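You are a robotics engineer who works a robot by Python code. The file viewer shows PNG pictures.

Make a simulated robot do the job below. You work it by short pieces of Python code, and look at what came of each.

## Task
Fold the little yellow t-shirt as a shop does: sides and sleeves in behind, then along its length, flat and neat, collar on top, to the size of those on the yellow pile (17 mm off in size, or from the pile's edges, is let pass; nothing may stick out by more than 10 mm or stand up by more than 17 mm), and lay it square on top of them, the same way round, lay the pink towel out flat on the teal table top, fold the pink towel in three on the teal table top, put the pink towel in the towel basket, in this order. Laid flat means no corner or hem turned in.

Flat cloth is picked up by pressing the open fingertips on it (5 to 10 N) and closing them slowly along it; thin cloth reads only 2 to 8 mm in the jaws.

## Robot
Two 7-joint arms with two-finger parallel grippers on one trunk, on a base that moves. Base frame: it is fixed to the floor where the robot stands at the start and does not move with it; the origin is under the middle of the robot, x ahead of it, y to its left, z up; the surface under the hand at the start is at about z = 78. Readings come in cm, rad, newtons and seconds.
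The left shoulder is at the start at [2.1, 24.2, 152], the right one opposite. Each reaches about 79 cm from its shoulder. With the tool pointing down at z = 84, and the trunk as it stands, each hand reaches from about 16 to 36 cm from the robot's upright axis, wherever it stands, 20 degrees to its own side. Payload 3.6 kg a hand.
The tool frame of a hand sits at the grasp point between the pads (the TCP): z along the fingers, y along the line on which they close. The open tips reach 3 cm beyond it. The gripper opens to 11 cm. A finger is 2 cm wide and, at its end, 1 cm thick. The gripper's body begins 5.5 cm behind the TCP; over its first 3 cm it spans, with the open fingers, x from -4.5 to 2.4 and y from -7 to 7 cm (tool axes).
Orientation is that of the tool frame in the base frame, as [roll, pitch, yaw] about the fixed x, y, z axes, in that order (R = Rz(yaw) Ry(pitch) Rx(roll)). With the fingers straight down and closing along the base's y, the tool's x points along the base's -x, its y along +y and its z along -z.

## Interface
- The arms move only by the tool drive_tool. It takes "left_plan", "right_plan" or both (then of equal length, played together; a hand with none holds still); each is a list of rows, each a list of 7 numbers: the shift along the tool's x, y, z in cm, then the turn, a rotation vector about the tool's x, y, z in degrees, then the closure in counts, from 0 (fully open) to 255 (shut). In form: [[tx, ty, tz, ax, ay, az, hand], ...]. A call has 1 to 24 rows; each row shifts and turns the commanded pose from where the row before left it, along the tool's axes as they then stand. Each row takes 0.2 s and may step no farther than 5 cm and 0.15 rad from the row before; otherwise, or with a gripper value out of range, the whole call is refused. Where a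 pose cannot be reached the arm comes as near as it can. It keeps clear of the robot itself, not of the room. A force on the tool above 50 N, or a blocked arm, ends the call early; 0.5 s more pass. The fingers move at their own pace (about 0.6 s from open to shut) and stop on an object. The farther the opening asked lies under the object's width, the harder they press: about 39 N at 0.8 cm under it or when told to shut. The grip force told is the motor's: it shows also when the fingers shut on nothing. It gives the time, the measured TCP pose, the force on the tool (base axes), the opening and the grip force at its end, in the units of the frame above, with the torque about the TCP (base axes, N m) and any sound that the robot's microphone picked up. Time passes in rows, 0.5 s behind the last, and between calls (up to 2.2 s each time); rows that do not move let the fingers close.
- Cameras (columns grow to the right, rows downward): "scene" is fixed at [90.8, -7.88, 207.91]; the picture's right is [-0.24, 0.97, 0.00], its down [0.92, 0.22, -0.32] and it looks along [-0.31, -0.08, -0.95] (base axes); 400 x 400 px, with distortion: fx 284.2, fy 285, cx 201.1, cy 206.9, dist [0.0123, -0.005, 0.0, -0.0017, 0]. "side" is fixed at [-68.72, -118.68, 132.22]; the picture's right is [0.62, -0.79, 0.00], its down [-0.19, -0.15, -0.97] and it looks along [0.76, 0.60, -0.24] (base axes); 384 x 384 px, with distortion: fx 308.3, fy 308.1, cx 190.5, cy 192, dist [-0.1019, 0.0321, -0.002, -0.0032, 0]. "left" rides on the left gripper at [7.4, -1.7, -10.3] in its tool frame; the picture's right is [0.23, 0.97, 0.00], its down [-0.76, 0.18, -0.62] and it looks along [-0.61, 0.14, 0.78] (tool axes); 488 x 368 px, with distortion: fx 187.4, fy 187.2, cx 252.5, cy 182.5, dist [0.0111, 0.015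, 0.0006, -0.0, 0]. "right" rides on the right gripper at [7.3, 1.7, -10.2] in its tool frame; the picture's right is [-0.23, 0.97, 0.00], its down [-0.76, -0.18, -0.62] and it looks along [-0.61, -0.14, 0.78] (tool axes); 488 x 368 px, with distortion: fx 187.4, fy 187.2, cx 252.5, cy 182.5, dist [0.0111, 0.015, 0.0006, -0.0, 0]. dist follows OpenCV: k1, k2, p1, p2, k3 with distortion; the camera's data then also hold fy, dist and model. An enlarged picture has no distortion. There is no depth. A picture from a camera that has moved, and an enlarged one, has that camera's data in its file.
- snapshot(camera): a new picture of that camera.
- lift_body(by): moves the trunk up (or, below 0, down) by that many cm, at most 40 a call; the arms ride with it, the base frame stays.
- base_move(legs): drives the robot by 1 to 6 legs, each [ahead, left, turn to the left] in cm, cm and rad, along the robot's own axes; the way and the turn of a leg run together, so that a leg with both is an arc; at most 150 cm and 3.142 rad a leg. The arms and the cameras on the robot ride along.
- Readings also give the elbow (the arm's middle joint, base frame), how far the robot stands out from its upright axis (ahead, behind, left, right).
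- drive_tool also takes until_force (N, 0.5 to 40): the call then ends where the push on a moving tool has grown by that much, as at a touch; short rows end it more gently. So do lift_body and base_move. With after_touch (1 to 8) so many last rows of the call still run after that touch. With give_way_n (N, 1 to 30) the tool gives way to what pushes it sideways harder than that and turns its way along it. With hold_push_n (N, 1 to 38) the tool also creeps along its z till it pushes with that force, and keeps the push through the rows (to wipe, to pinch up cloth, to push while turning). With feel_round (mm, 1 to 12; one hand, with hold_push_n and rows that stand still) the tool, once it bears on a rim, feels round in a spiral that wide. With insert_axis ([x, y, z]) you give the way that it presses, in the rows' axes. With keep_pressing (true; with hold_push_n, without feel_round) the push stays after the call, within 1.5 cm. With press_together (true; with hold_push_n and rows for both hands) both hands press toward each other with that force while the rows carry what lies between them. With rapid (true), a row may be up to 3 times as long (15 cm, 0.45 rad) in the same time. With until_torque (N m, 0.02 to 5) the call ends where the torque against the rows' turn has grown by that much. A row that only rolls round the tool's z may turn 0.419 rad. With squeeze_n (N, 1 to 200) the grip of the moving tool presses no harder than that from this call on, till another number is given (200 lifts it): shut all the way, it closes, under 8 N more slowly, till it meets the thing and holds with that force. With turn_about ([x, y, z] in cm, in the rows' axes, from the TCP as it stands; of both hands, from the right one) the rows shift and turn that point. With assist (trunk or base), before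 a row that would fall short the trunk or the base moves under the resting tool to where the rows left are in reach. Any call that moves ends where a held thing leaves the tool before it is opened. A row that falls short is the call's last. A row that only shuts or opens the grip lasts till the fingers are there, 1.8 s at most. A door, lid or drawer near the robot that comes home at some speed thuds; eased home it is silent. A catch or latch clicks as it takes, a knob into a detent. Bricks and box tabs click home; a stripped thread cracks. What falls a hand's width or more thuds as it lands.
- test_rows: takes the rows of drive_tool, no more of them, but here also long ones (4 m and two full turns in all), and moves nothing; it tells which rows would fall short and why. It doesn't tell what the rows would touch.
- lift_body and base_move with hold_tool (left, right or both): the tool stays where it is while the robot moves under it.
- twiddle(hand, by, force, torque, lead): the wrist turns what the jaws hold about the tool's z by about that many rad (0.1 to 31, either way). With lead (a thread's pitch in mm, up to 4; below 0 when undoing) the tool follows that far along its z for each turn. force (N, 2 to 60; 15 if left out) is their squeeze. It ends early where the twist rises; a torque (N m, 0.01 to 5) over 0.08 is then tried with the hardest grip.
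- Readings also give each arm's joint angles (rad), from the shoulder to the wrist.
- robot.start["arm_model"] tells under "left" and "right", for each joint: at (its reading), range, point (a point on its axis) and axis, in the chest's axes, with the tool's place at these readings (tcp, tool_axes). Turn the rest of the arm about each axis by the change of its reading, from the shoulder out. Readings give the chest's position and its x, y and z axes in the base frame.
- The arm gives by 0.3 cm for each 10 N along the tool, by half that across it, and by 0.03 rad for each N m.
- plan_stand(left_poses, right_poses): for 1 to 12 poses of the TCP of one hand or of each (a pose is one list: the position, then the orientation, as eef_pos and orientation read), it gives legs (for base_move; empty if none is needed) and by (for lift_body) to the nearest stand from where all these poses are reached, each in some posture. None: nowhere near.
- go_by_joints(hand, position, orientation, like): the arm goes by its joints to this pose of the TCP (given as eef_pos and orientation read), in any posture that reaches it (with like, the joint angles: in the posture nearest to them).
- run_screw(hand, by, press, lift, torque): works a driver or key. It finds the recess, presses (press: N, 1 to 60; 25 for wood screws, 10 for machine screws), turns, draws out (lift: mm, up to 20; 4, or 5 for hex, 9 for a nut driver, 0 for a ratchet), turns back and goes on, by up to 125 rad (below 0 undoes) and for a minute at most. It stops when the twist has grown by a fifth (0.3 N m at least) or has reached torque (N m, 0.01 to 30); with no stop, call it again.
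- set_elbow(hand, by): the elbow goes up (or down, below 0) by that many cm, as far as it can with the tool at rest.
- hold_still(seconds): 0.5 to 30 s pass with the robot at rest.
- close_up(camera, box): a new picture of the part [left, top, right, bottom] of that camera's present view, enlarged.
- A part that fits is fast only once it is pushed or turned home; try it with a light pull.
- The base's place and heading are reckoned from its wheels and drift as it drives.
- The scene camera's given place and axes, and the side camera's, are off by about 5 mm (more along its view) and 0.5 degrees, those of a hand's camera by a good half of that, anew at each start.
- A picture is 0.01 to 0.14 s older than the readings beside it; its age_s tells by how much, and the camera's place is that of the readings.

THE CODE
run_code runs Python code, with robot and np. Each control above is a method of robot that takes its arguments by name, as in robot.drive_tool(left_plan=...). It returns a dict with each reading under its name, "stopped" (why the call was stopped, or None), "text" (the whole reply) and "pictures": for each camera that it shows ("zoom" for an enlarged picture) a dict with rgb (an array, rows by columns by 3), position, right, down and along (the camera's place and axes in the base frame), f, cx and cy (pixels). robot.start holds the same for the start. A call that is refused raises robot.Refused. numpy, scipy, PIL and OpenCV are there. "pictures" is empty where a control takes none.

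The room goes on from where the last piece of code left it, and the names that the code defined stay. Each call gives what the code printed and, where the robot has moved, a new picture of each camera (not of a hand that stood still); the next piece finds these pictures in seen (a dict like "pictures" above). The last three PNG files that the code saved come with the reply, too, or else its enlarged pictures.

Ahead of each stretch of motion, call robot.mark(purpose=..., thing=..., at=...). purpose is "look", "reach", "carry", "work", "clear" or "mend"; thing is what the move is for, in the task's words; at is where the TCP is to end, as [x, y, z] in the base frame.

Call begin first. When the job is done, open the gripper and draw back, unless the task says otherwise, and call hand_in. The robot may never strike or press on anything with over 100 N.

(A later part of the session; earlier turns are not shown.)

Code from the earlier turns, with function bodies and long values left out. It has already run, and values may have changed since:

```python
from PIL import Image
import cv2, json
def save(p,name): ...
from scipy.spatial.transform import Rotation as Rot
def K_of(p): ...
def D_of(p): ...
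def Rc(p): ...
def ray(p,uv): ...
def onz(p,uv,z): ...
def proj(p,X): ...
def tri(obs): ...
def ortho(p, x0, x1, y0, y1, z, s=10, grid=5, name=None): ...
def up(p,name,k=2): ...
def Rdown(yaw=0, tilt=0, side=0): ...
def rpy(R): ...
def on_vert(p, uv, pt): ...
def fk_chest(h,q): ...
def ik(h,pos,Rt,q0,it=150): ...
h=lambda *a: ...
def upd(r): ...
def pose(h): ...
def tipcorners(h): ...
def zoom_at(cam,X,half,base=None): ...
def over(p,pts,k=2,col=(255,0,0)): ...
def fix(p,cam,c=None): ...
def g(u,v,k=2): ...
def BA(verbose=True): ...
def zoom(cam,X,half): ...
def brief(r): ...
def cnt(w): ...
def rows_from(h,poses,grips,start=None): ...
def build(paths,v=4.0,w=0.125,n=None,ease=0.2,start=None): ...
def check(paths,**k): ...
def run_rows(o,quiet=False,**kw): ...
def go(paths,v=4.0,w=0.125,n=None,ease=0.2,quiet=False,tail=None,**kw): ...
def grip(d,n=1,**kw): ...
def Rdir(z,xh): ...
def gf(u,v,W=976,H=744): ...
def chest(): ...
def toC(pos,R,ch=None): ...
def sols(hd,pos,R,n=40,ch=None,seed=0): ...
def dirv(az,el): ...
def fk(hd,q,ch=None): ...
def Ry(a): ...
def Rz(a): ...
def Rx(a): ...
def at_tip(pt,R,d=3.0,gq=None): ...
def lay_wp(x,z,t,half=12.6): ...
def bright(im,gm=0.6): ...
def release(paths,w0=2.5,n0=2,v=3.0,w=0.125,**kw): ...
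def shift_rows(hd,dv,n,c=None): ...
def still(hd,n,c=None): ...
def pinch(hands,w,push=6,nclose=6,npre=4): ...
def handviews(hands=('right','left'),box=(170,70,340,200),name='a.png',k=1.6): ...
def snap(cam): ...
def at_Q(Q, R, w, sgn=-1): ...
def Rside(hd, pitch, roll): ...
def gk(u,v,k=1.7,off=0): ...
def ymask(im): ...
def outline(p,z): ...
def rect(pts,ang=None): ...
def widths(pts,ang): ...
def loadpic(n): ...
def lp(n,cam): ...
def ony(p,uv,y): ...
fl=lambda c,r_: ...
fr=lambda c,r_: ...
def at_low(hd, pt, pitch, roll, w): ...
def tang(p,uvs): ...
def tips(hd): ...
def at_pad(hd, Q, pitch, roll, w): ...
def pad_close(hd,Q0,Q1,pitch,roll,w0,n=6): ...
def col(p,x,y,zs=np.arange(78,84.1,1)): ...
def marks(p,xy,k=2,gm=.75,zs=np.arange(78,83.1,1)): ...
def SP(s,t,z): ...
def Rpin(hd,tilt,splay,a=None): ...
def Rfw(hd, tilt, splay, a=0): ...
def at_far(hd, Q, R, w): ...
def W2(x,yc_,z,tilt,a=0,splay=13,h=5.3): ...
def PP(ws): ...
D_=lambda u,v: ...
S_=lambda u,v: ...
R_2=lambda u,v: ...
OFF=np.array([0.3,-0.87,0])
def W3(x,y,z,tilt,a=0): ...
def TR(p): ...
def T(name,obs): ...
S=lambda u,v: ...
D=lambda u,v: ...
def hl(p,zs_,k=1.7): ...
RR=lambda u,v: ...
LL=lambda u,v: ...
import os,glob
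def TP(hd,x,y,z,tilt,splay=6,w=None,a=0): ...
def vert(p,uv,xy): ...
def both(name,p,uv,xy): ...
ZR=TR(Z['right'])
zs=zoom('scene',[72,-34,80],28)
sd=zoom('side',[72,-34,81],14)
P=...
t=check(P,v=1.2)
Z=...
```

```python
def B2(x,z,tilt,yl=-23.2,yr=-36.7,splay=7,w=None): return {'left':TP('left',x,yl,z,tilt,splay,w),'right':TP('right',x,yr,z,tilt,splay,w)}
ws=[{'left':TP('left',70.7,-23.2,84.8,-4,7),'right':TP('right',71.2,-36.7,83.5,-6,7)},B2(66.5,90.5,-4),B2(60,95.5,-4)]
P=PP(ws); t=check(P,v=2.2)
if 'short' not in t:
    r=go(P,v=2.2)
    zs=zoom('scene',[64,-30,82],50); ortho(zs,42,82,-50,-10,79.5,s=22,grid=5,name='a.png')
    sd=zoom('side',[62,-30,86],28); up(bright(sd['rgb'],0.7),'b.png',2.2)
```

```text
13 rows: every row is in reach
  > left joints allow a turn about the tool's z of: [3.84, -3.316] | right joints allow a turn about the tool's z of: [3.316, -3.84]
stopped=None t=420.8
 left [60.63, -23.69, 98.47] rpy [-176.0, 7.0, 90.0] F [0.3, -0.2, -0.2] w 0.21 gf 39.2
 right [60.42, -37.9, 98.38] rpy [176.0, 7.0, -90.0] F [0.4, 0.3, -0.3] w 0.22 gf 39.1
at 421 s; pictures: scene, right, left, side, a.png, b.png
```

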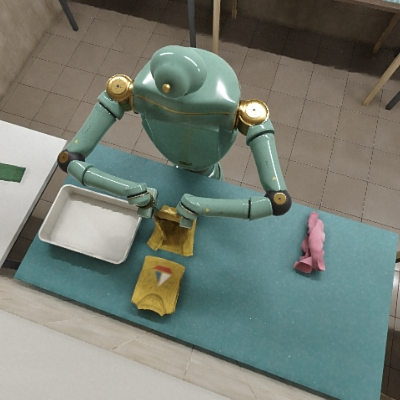

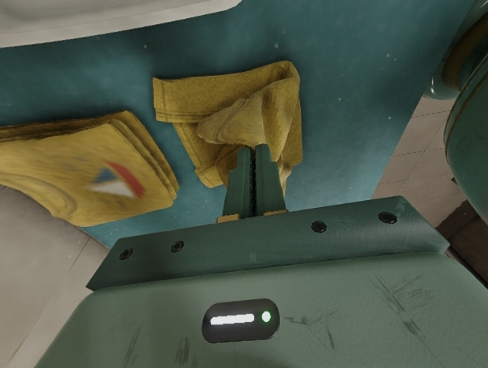

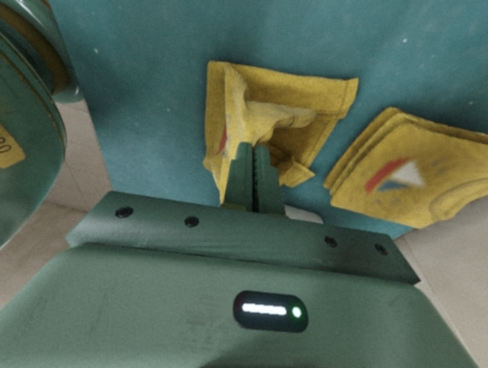

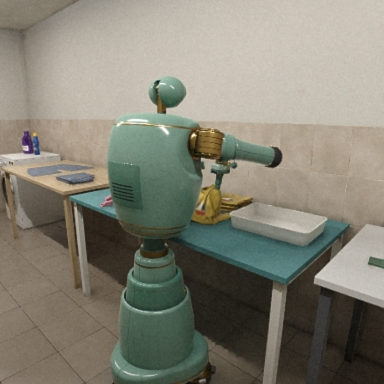

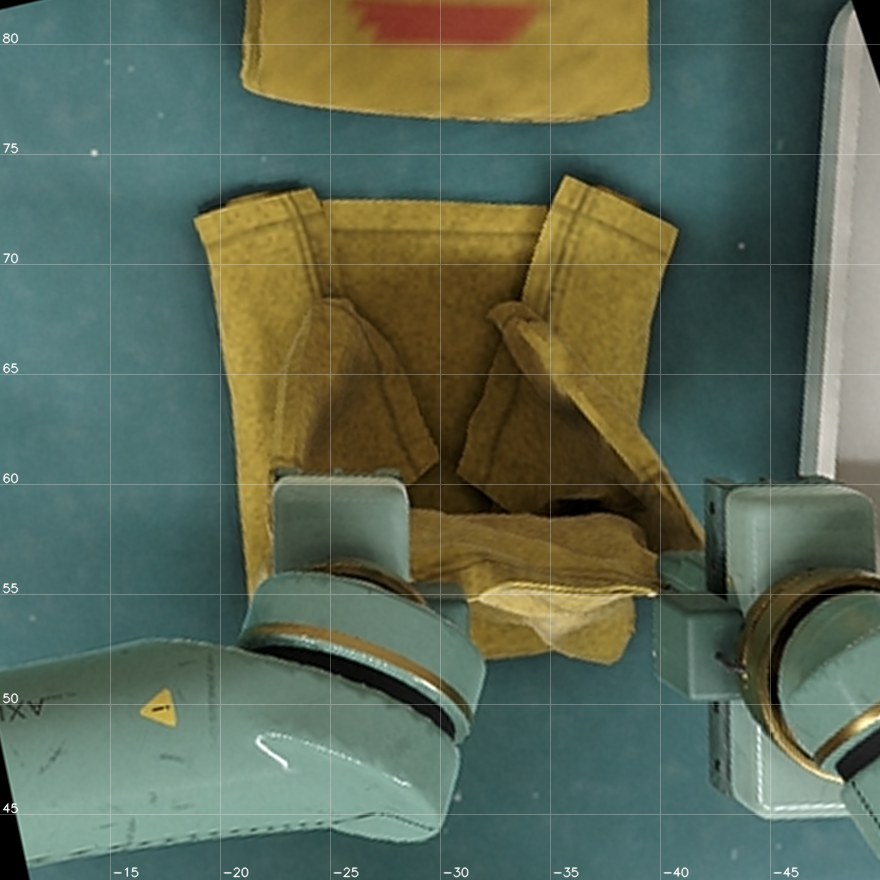

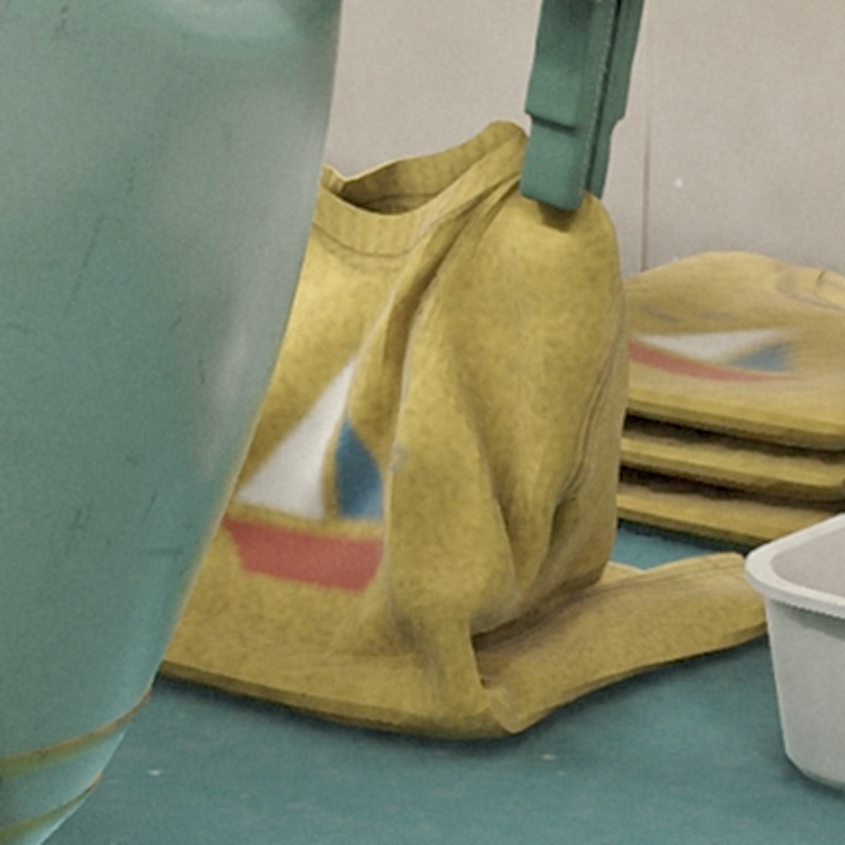

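```python
r=robot.base_move(legs=[[-13,0,0]]); brief(r); print(r['robot x, y, heading'])
ws=[B2(41,92,-10),B2(35.5,86,-17),B2(33.2,81.0,-22)]
P=PP(ws); t=check(P,v=2.0)
if 'short' not in t:
    r=go(P,v=2.0)
    zs=zoom('scene',[52,-30,80],62); ortho(zs,25,80,-52,-8,79.5,s=18,grid=5,name='a.png')
    Z=handviews(box=(60,0,430,220),name='b.png',k=1.6)
```

```text
stopped=None t=422.8
 left [47.38, -23.67, 98.55] rpy [-176.0, 7.0, 90.0] F [-0.4, -0.3, 0.1] w 0.21 gf 38.7
 right [47.22, -37.83, 98.43] rpy [176.0, 7.0, -90.0] F [0.1, 0.4, 0.0] w 0.22 gf 39.2
[7.06, -31.4, -0.009]
13 rows: every row is in reach
  > left joints allow a turn about the tool's z of: [3.491, -2.793] | right joints allow a turn about the tool's z of: [2.793, -3.491]
stopped=None t=426.6
 left [34.74, -23.66, 83.84] rpy [-158.0, 7.0, 92.0] F [0.5, -0.3, -0.1] w 0.21 gf 38.2
 right [34.76, -37.96, 83.74] rpy [158.0, 6.0, -93.0] F [0.1, 0.1, 0.1] w 0.22 gf 38.7
at 427 s; pictures: scene, right, left, side, a.png, b.png
```

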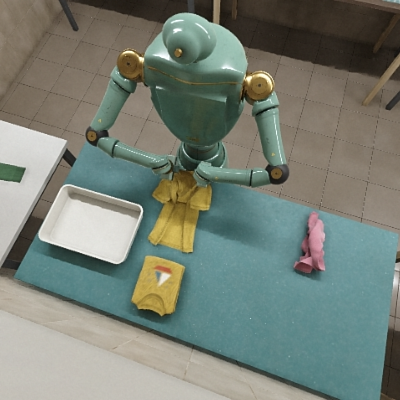

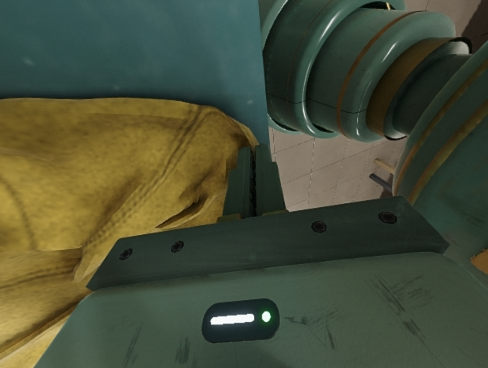

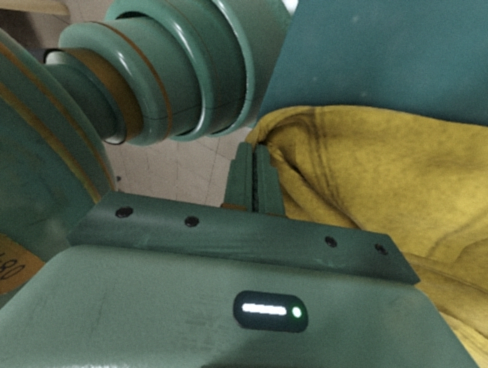

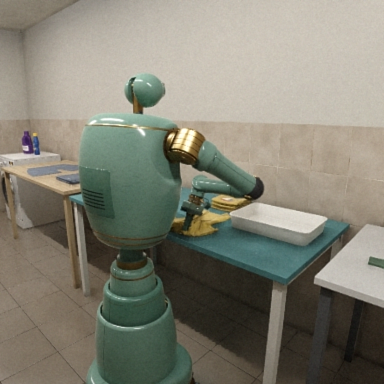

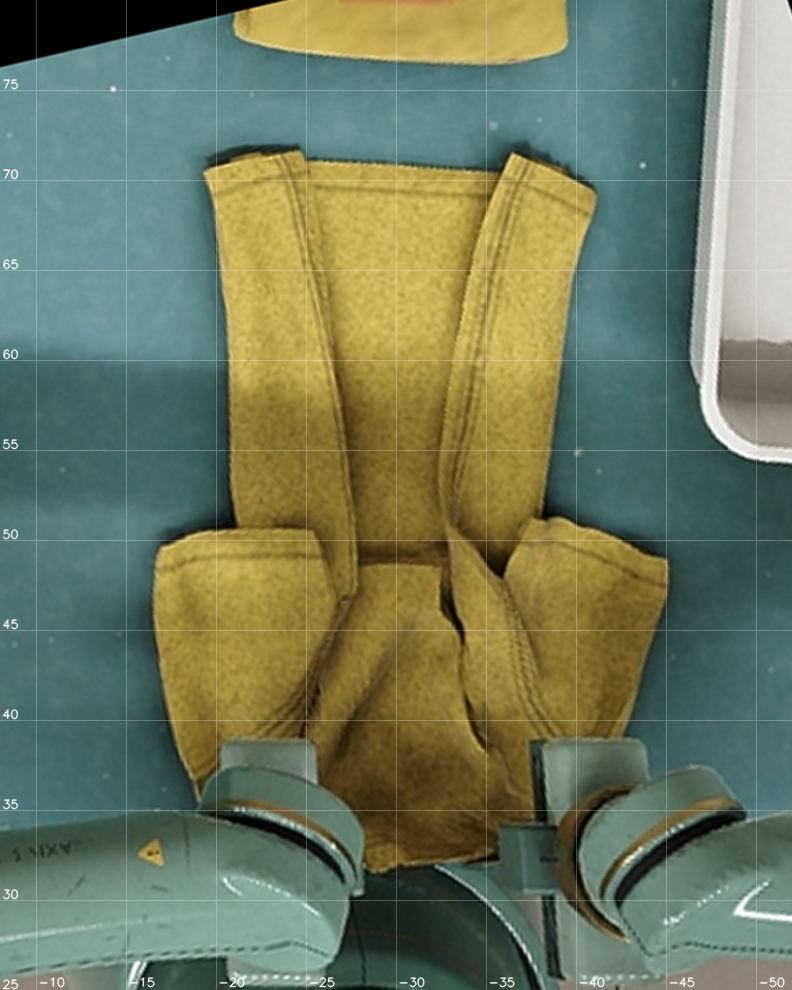

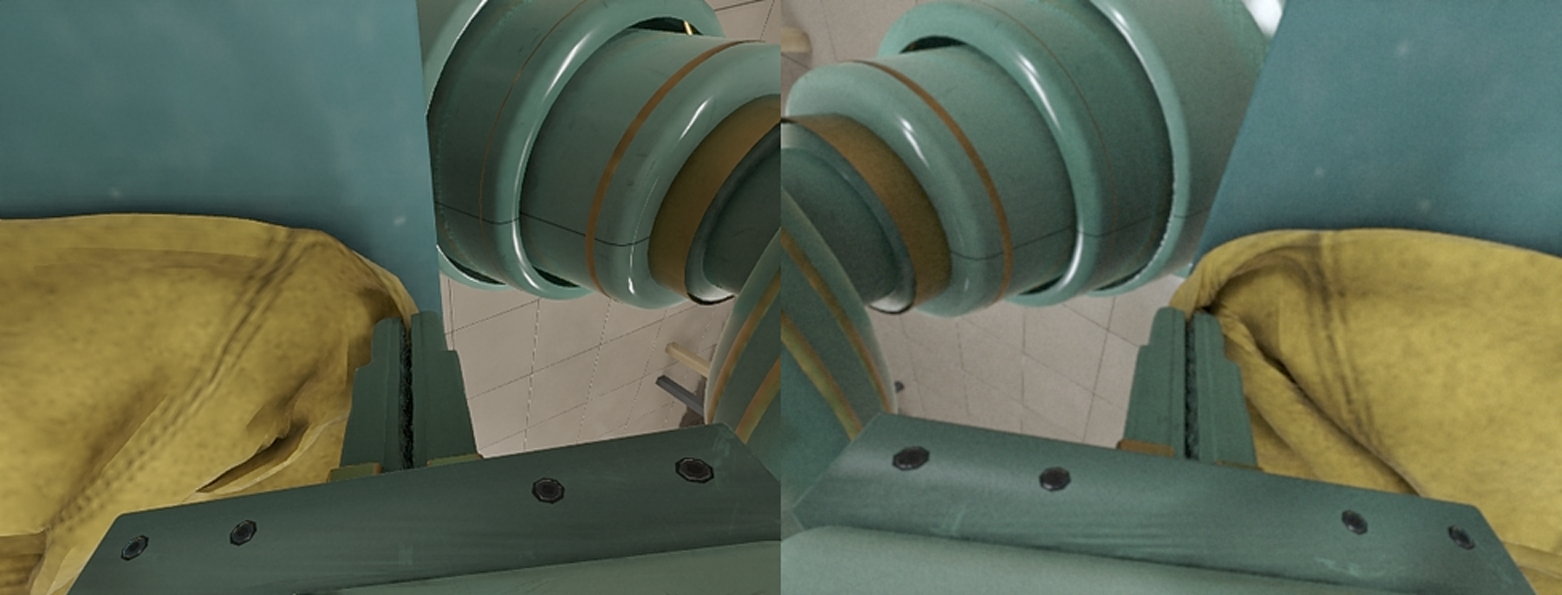

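```python
d,f=loadpic(746); d=fix(d,'scene'); ortho(d,25,85,-25,20,79.5,s=18,grid=5,name='a.png')
for n in range(60,400):
    pass
fs=sorted(glob.glob('pics/*_zoom.png'))
L=[]
for f in fs:
    dd=json.load(open(f[:-4]+'.json'))
    if abs(dd['position'][2]-207.9)<2: L.append(f)
L2=L[8:68]
tiles=[]
for f in L2:
    im=cv2.resize(np.array(Image.open(f).convert('RGB')),(170,170),interpolation=cv2.INTER_AREA); cv2.putText(im,f[5:8],(3,15),cv2.FONT_HERSHEY_SIMPLEX,.55,(255,255,255),2); tiles.append(im)
while len(tiles)%10: tiles.append(np.zeros((170,170,3),np.uint8))
Image.fromarray(np.vstack([np.hstack(tiles[i:i+10]) for i in range(0,len(tiles),10)])).save('b.png')
```

```text
at 427 s; pictures: a.png, b.png
```

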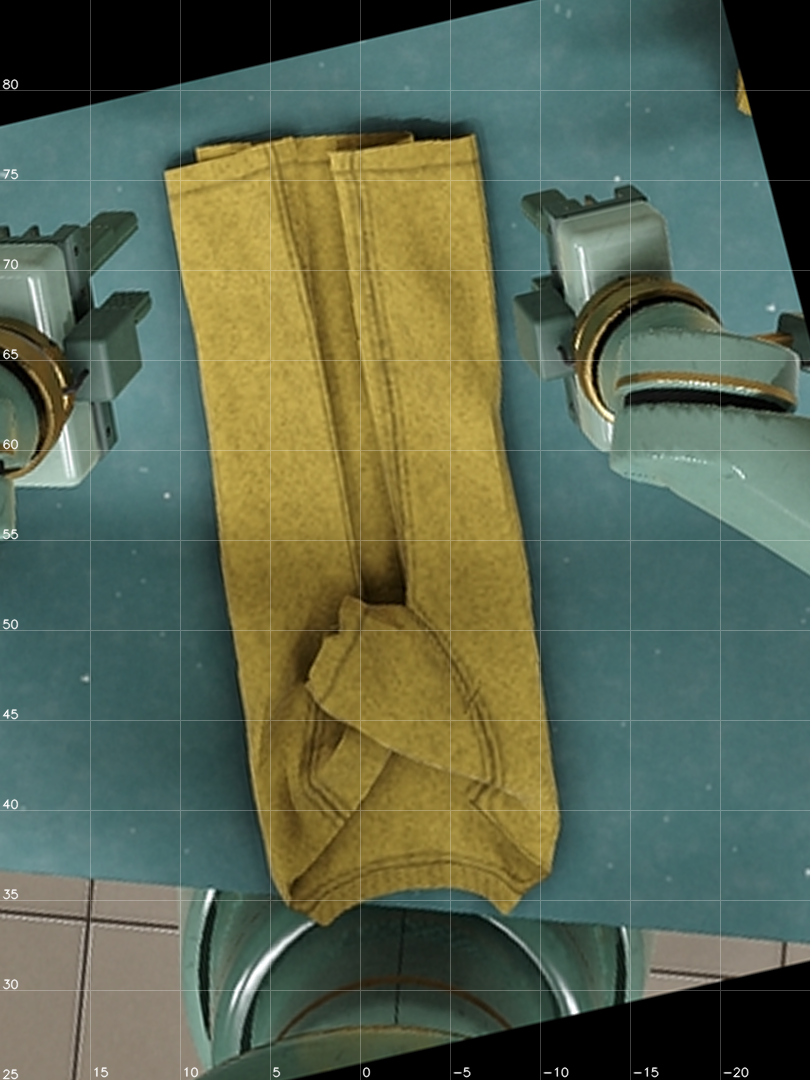

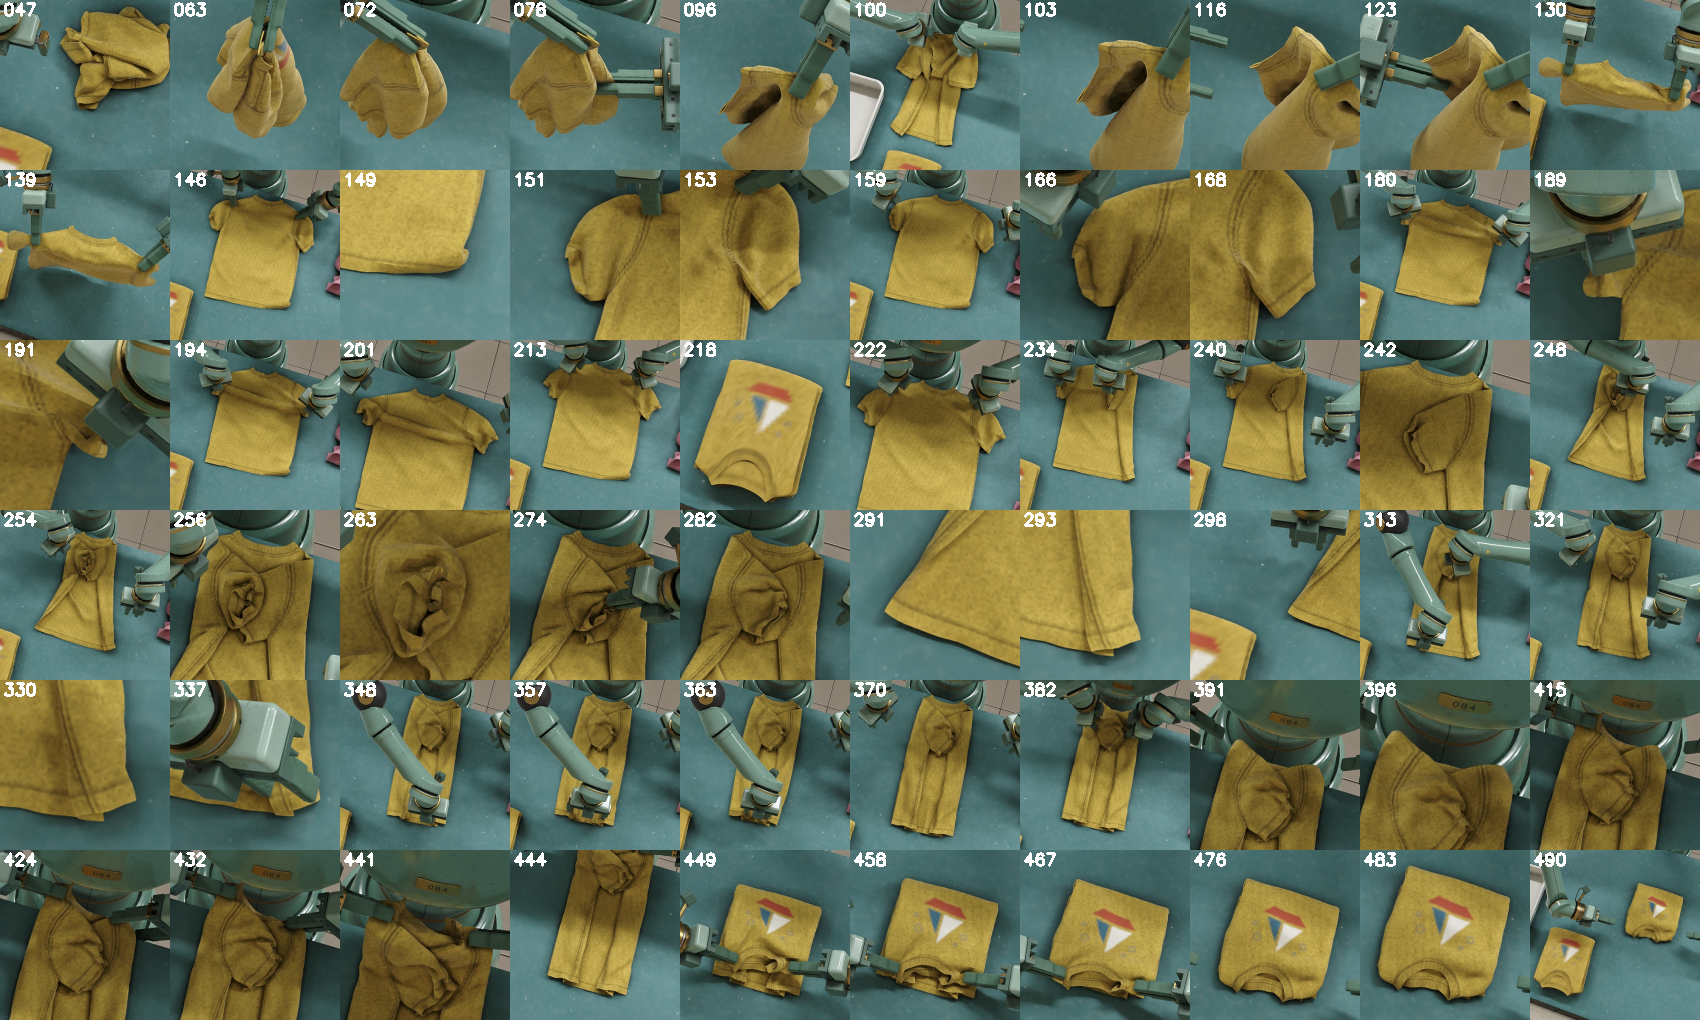

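```python
zs=zoom('scene',[43,-31,80],36); im=ortho(zs,28,58,-48,-14,79.5,s=28,grid=0); up(bright(im,0.65),'a.png',1)
sd=zoom('side',[46,-30,80],26); up(bright(sd['rgb'],0.7),'b.png',2.2)
tp=np.vstack([tips('left'),tips('right')])-OFF
print(tp.round(1))
```

```text
[[ 33.5 -24.2  81.2]
 [ 33.4 -22.2  80.9]
 [ 34.4 -24.2  80.8]
 [ 34.3 -22.2  80.5]
 [ 33.3 -24.2  81.2]
 [ 33.2 -22.2  81. ]
 [ 32.3 -24.2  81.6]
 [ 32.3 -22.2  81.4]
 [ 33.3 -35.7  81.1]
 [ 33.2 -37.7  80.9]
 [ 32.4 -35.7  81.5]
 [ 32.3 -37.7  81.3]
 [ 33.5 -35.7  81. ]
 [ 33.4 -37.7  80.8]
 [ 34.4 -35.7  80.7]
 [ 34.3 -37.7  80.5]]
at 428 s; pictures: a.png, b.png
```

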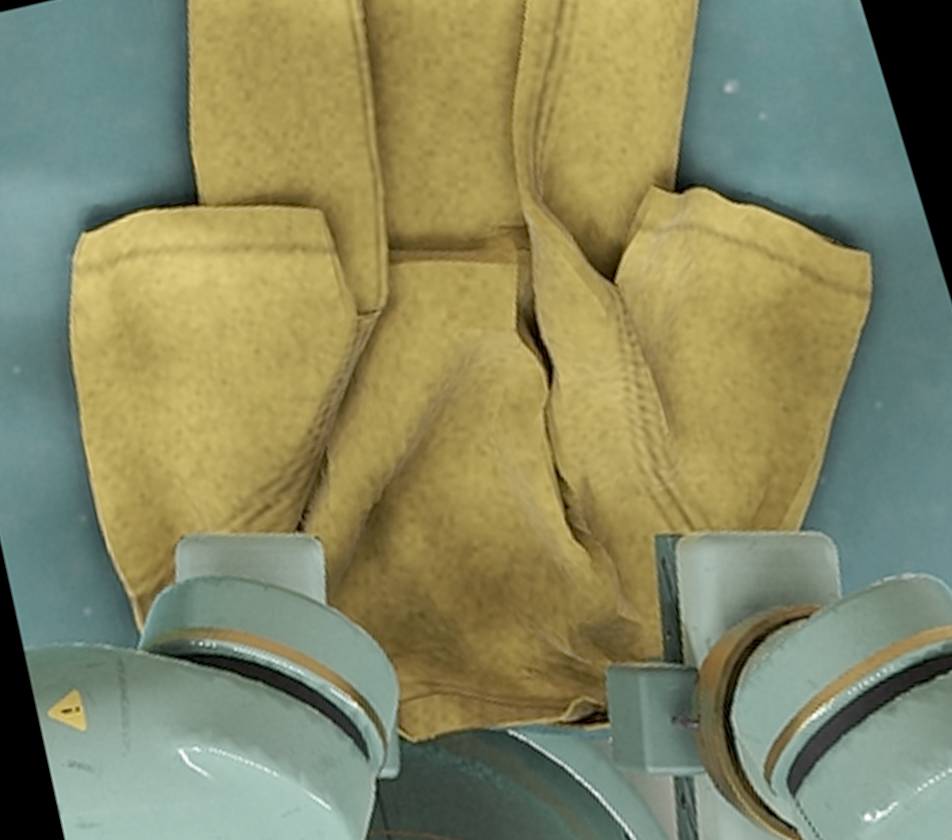

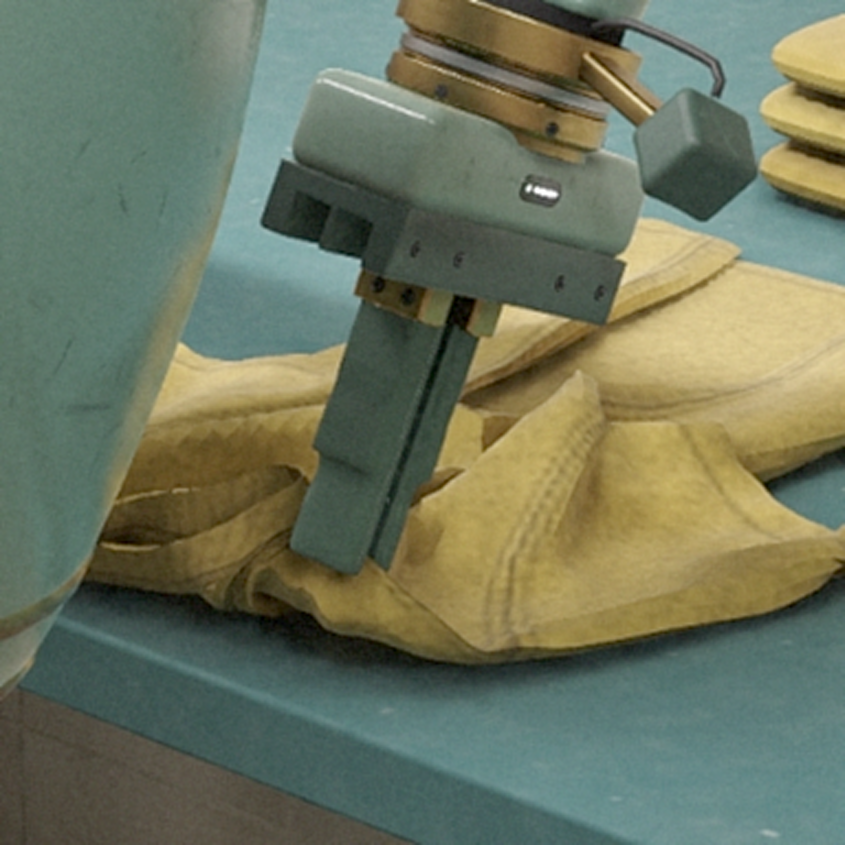

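```python
P={'left':[TP('left',32.4,-23.0,85,-20,7,3.0),TP('left',39,-16,89,-10,7,3.5),TP('left',47,-12.5,87,0,10,3.5)],
   'right':[TP('right',32.4,-36.9,85,-20,7,3.0),TP('right',38,-43,89,-10,7,3.5),TP('right',45,-46.5,88,0,7,3.5)]}
t=check(P,v=3)
if 'short' not in t:
    r=release(P,w0=2.6,v=3.0)
    zs=zoom('scene',[50,-30,80],58); im=ortho(zs,25,77,-52,-10,79.5,s=20,grid=0); ortho(zs,25,77,-52,-10,79.5,s=20,grid=5,name='a.png'); up(bright(np.array(Image.open('a.png')),0.75),'a.png',1)
    sd=zoom('side',[46,-30,80],28); up(bright(sd['rgb'],0.7),'b.png',2.2)
```

```text
10 rows: every row is in reach
  > left joints allow a turn about the tool's z of: [2.967, -2.967] | right joints allow a turn about the tool's z of: [2.793, -3.316]
stopped=None t=431.9
 left [47.17, -12.84, 89.96] rpy [-180.0, 10.0, 90.0] F [0.3, -0.4, -0.3] w 3.62 gf 0.0
 right [45.25, -47.72, 90.86] rpy [180.0, 7.0, -90.0] F [-0.1, 0.1, 0.0] w 3.47 gf 0.0
at 432 s; pictures: scene, right, left, side, a.png, b.png
```

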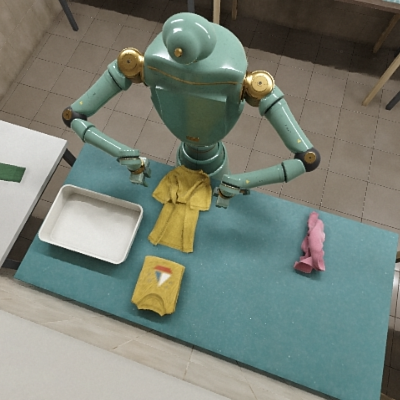

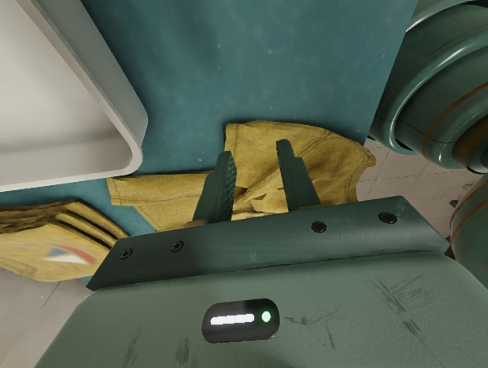

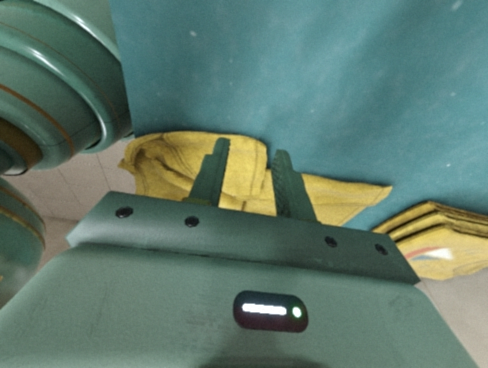

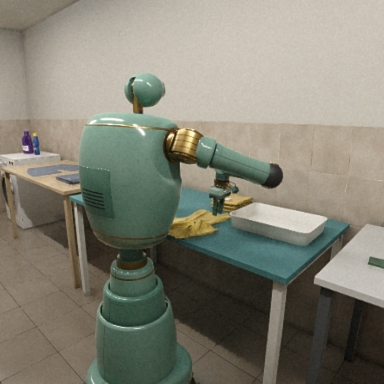

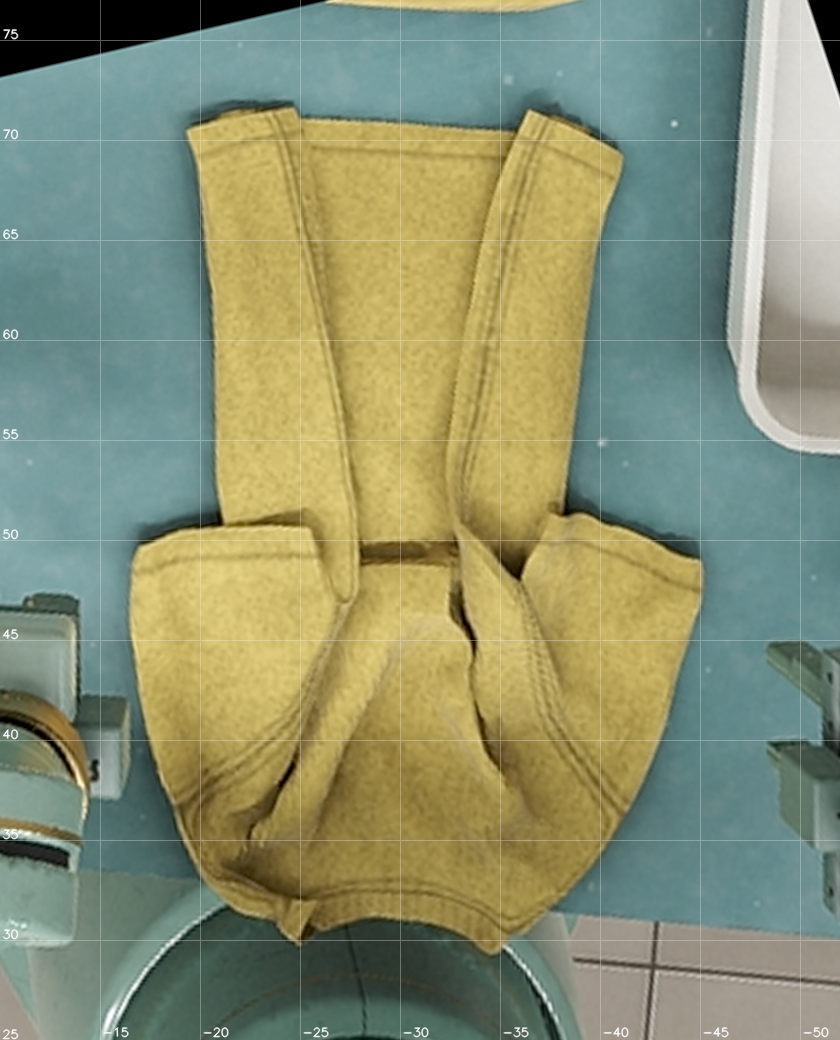

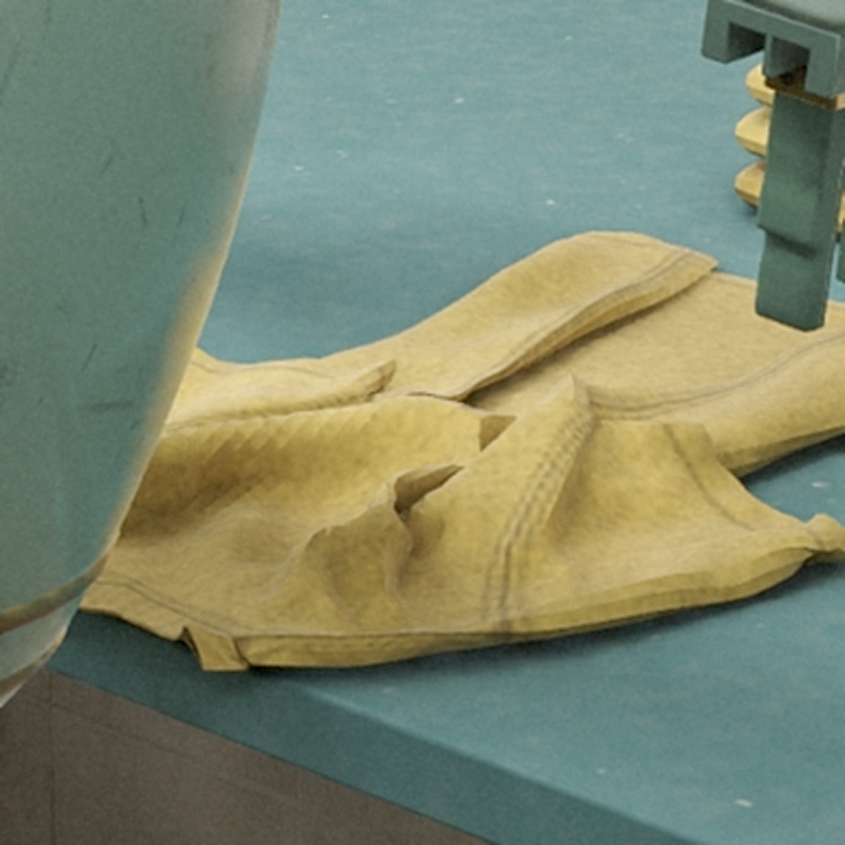

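```python
d,f=loadpic(213); d=fix(d,'scene'); a1=ortho(d,28,84,-32,30,79,s=14,grid=5,name='a.png')
d,f=loadpic(222); d=fix(d,'scene'); a2=ortho(d,28,84,-32,30,79,s=14,grid=5,name='b.png')
d,f=loadpic(656); d=fix(d,'scene'); a2=ortho(d,28,64,-20,16,79.5,s=20,grid=5,name='c.png')
```

```text
at 432 s; pictures: a.png, b.png, c.png
```

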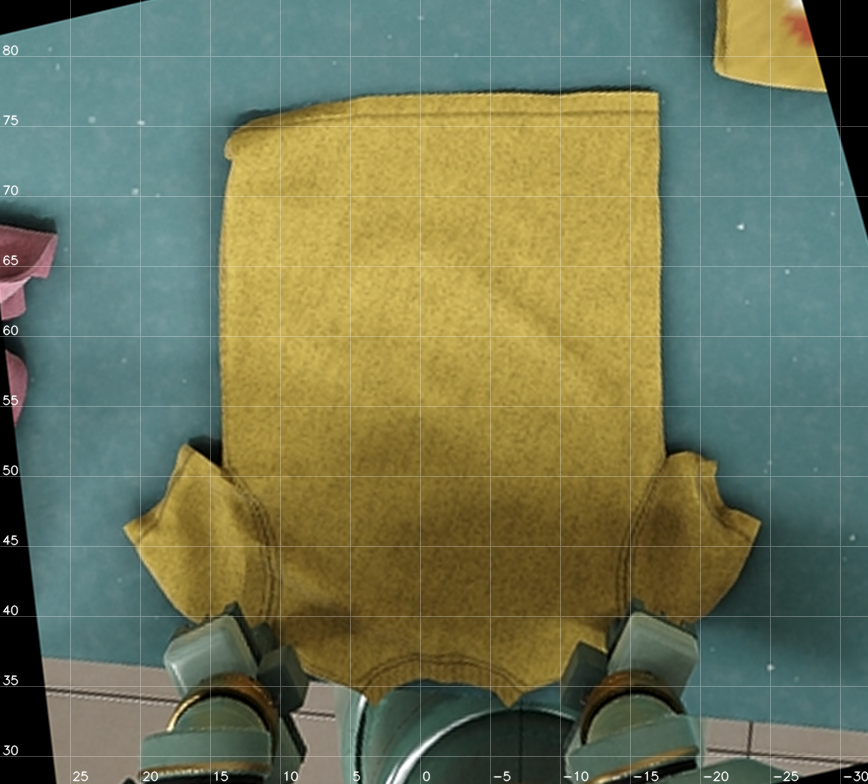

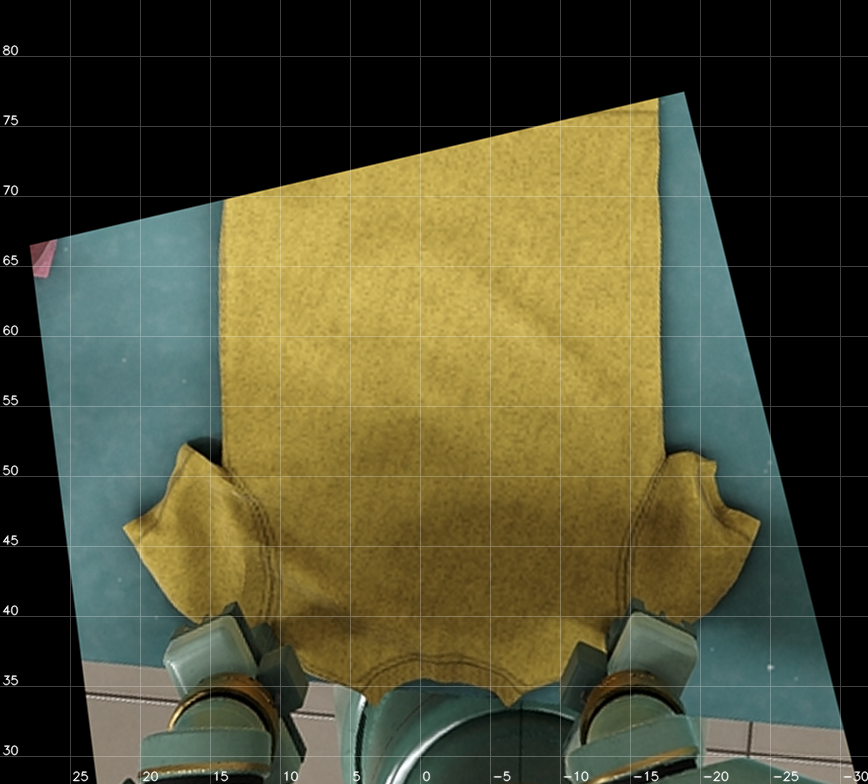

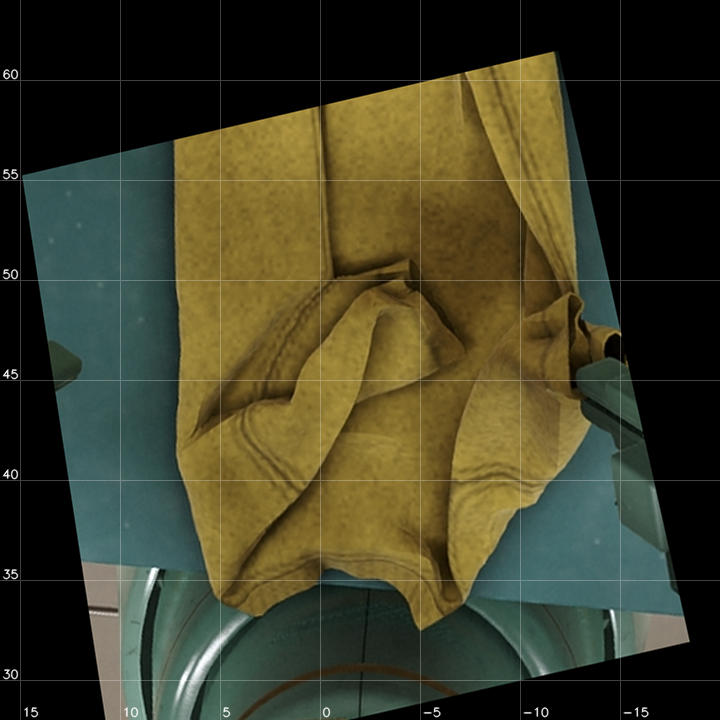

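```python
def Rlean(yaw,dout,lean):
    d=np.array([np.cos(np.radians(dout)),np.sin(np.radians(dout)),0]); ax=np.cross([0,0,1],d)
    return Rot.from_rotvec(np.radians(lean)*ax).as_matrix()@Rdown(yaw)
def TQ(x,y,z,R,w=None): return at_tip((x+OFF[0],y+OFF[1],z),R,gq=None if w is None else cnt(w))
tp=np.vstack([tips('left'),tips('right')])-OFF
zo=zoom('scene',[46,-30,84],70); Image.fromarray(over(zo,tp,3)).save('a.png')
Z=handviews(box=(170,90,330,210),name='b.png',k=1.7)
```

```text
at 432 s; pictures: a.png, b.png
```

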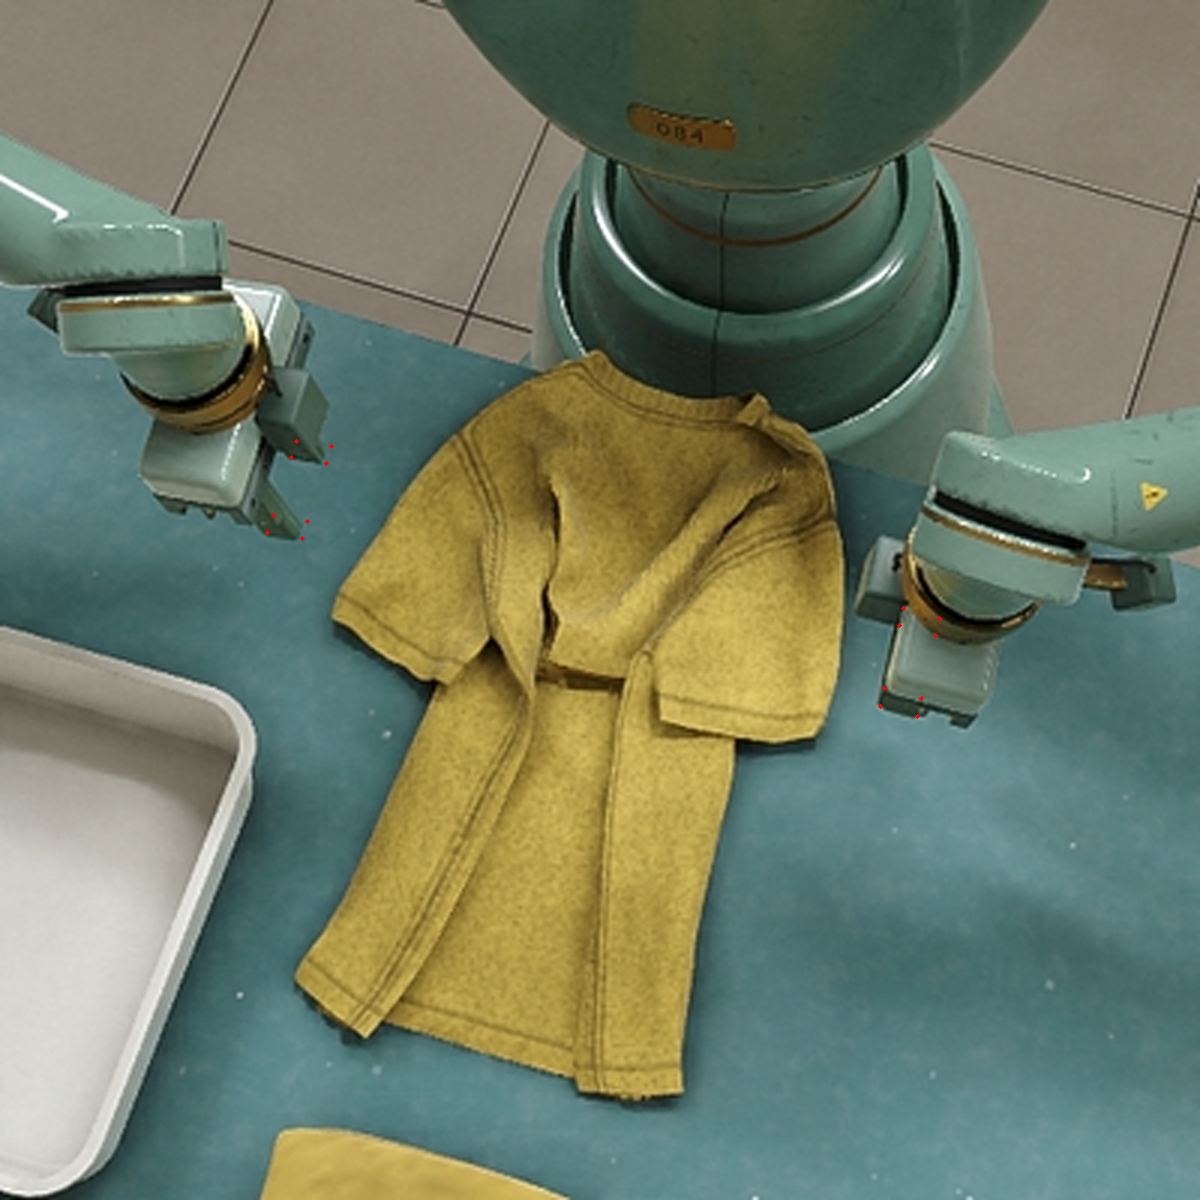

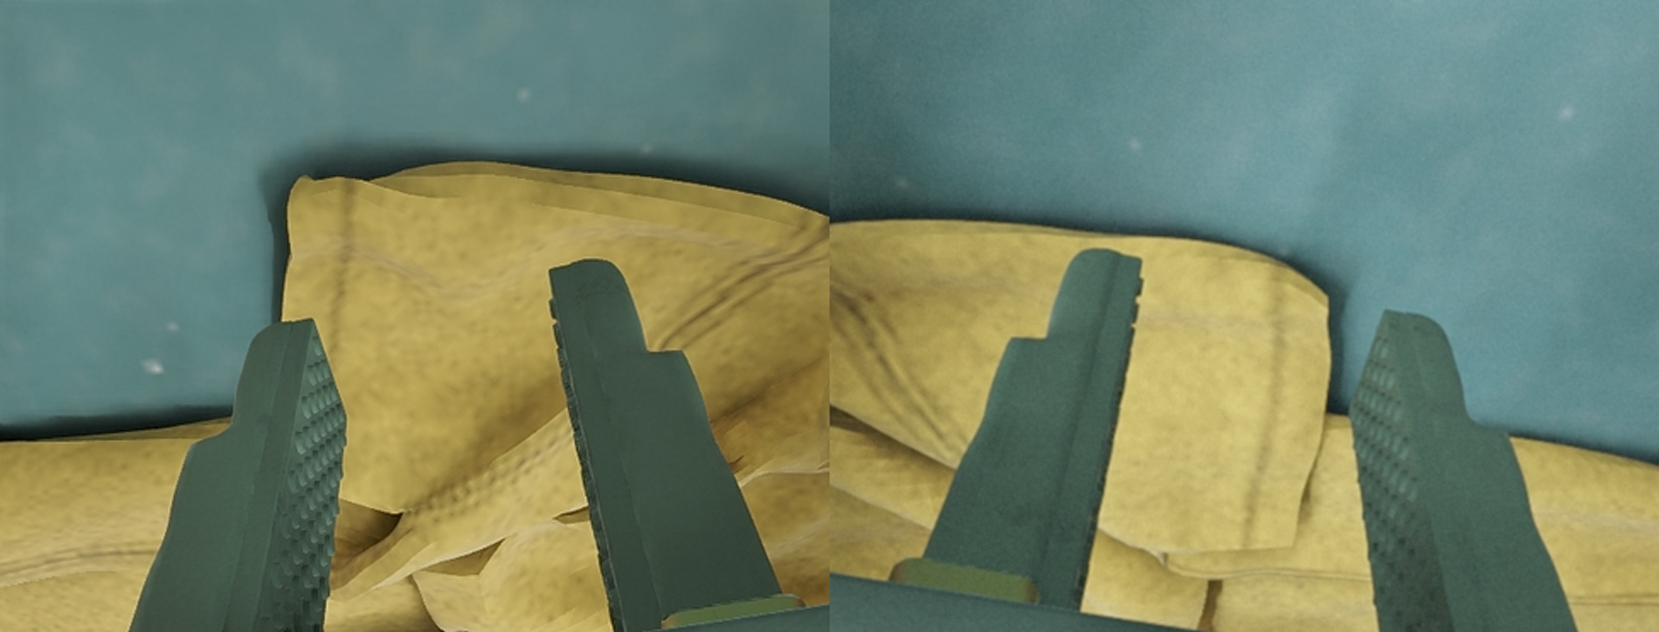

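```python
ZR,ZL=TR(Z['right']),TR(Z['left'])
cR=T('cuff R',[(zo,g(333,615,3)),(ZR,gk(297,180))]); cL=T('cuff L',[(zo,g(815,738,3)),(ZL,gk(1322,288,off=829.6))])
dL=np.array([0.64,0.77]); dR=np.array([0.45,-0.89])
RL=Rlean(-40,50,6); RRr=Rlean(27,-63,6)
pL=cL[:2]-1.0*dL; pR=cR[:2]-0.8*dR
P={'left':[TQ(pL[0],pL[1]+0.5,82.5,RL,4.0),TQ(pL[0],pL[1],78.75,RL,4.0)],'right':[TQ(pR[0]-0.3,pR[1]-0.3,82.5,RRr,4.0),TQ(pR[0],pR[1],78.75,RRr,4.0)]}
t=check(P,v=2.0)
if 'short' not in t:
    robot.mark(purpose='mend',thing='yellow t-shirt',at=P['left'][-1][0].round(1).tolist())
    r=go(P,v=2.0,quiet=True); r=pinch(('left','right'),4.0,push=5,npre=3)
    Z=handviews(box=(180,80,330,190),name='b.png',k=1.7)
```

```text
cuff R [ 48.15 -45.    78.8 ] [0.43 0.43]
cuff L [ 49.25 -17.02  78.15] [0.05 0.05]
14 rows: every row is in reach
  > left joints allow a turn about the tool's z of: [3.84, -2.094] | right joints allow a turn about the tool's z of: [1.745, -4.014]
  > left joints allow a turn about the tool's z of: [3.84, -2.094] | right joints allow a turn about the tool's z of: [1.745, -4.014]
stopped=None t=439.1
 left [49.1, -18.5, 81.38] rpy [-174.0, -0.0, 140.0] F [-0.2, -0.8, 4.2] w 0.29 gf 36.2
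 right [48.18, -45.29, 81.12] rpy [174.0, 0.0, -153.0] F [-0.8, -0.2, 6.7] w 0.29 gf 36.0
at 439 s; pictures: scene, right, left, side, b.png
```

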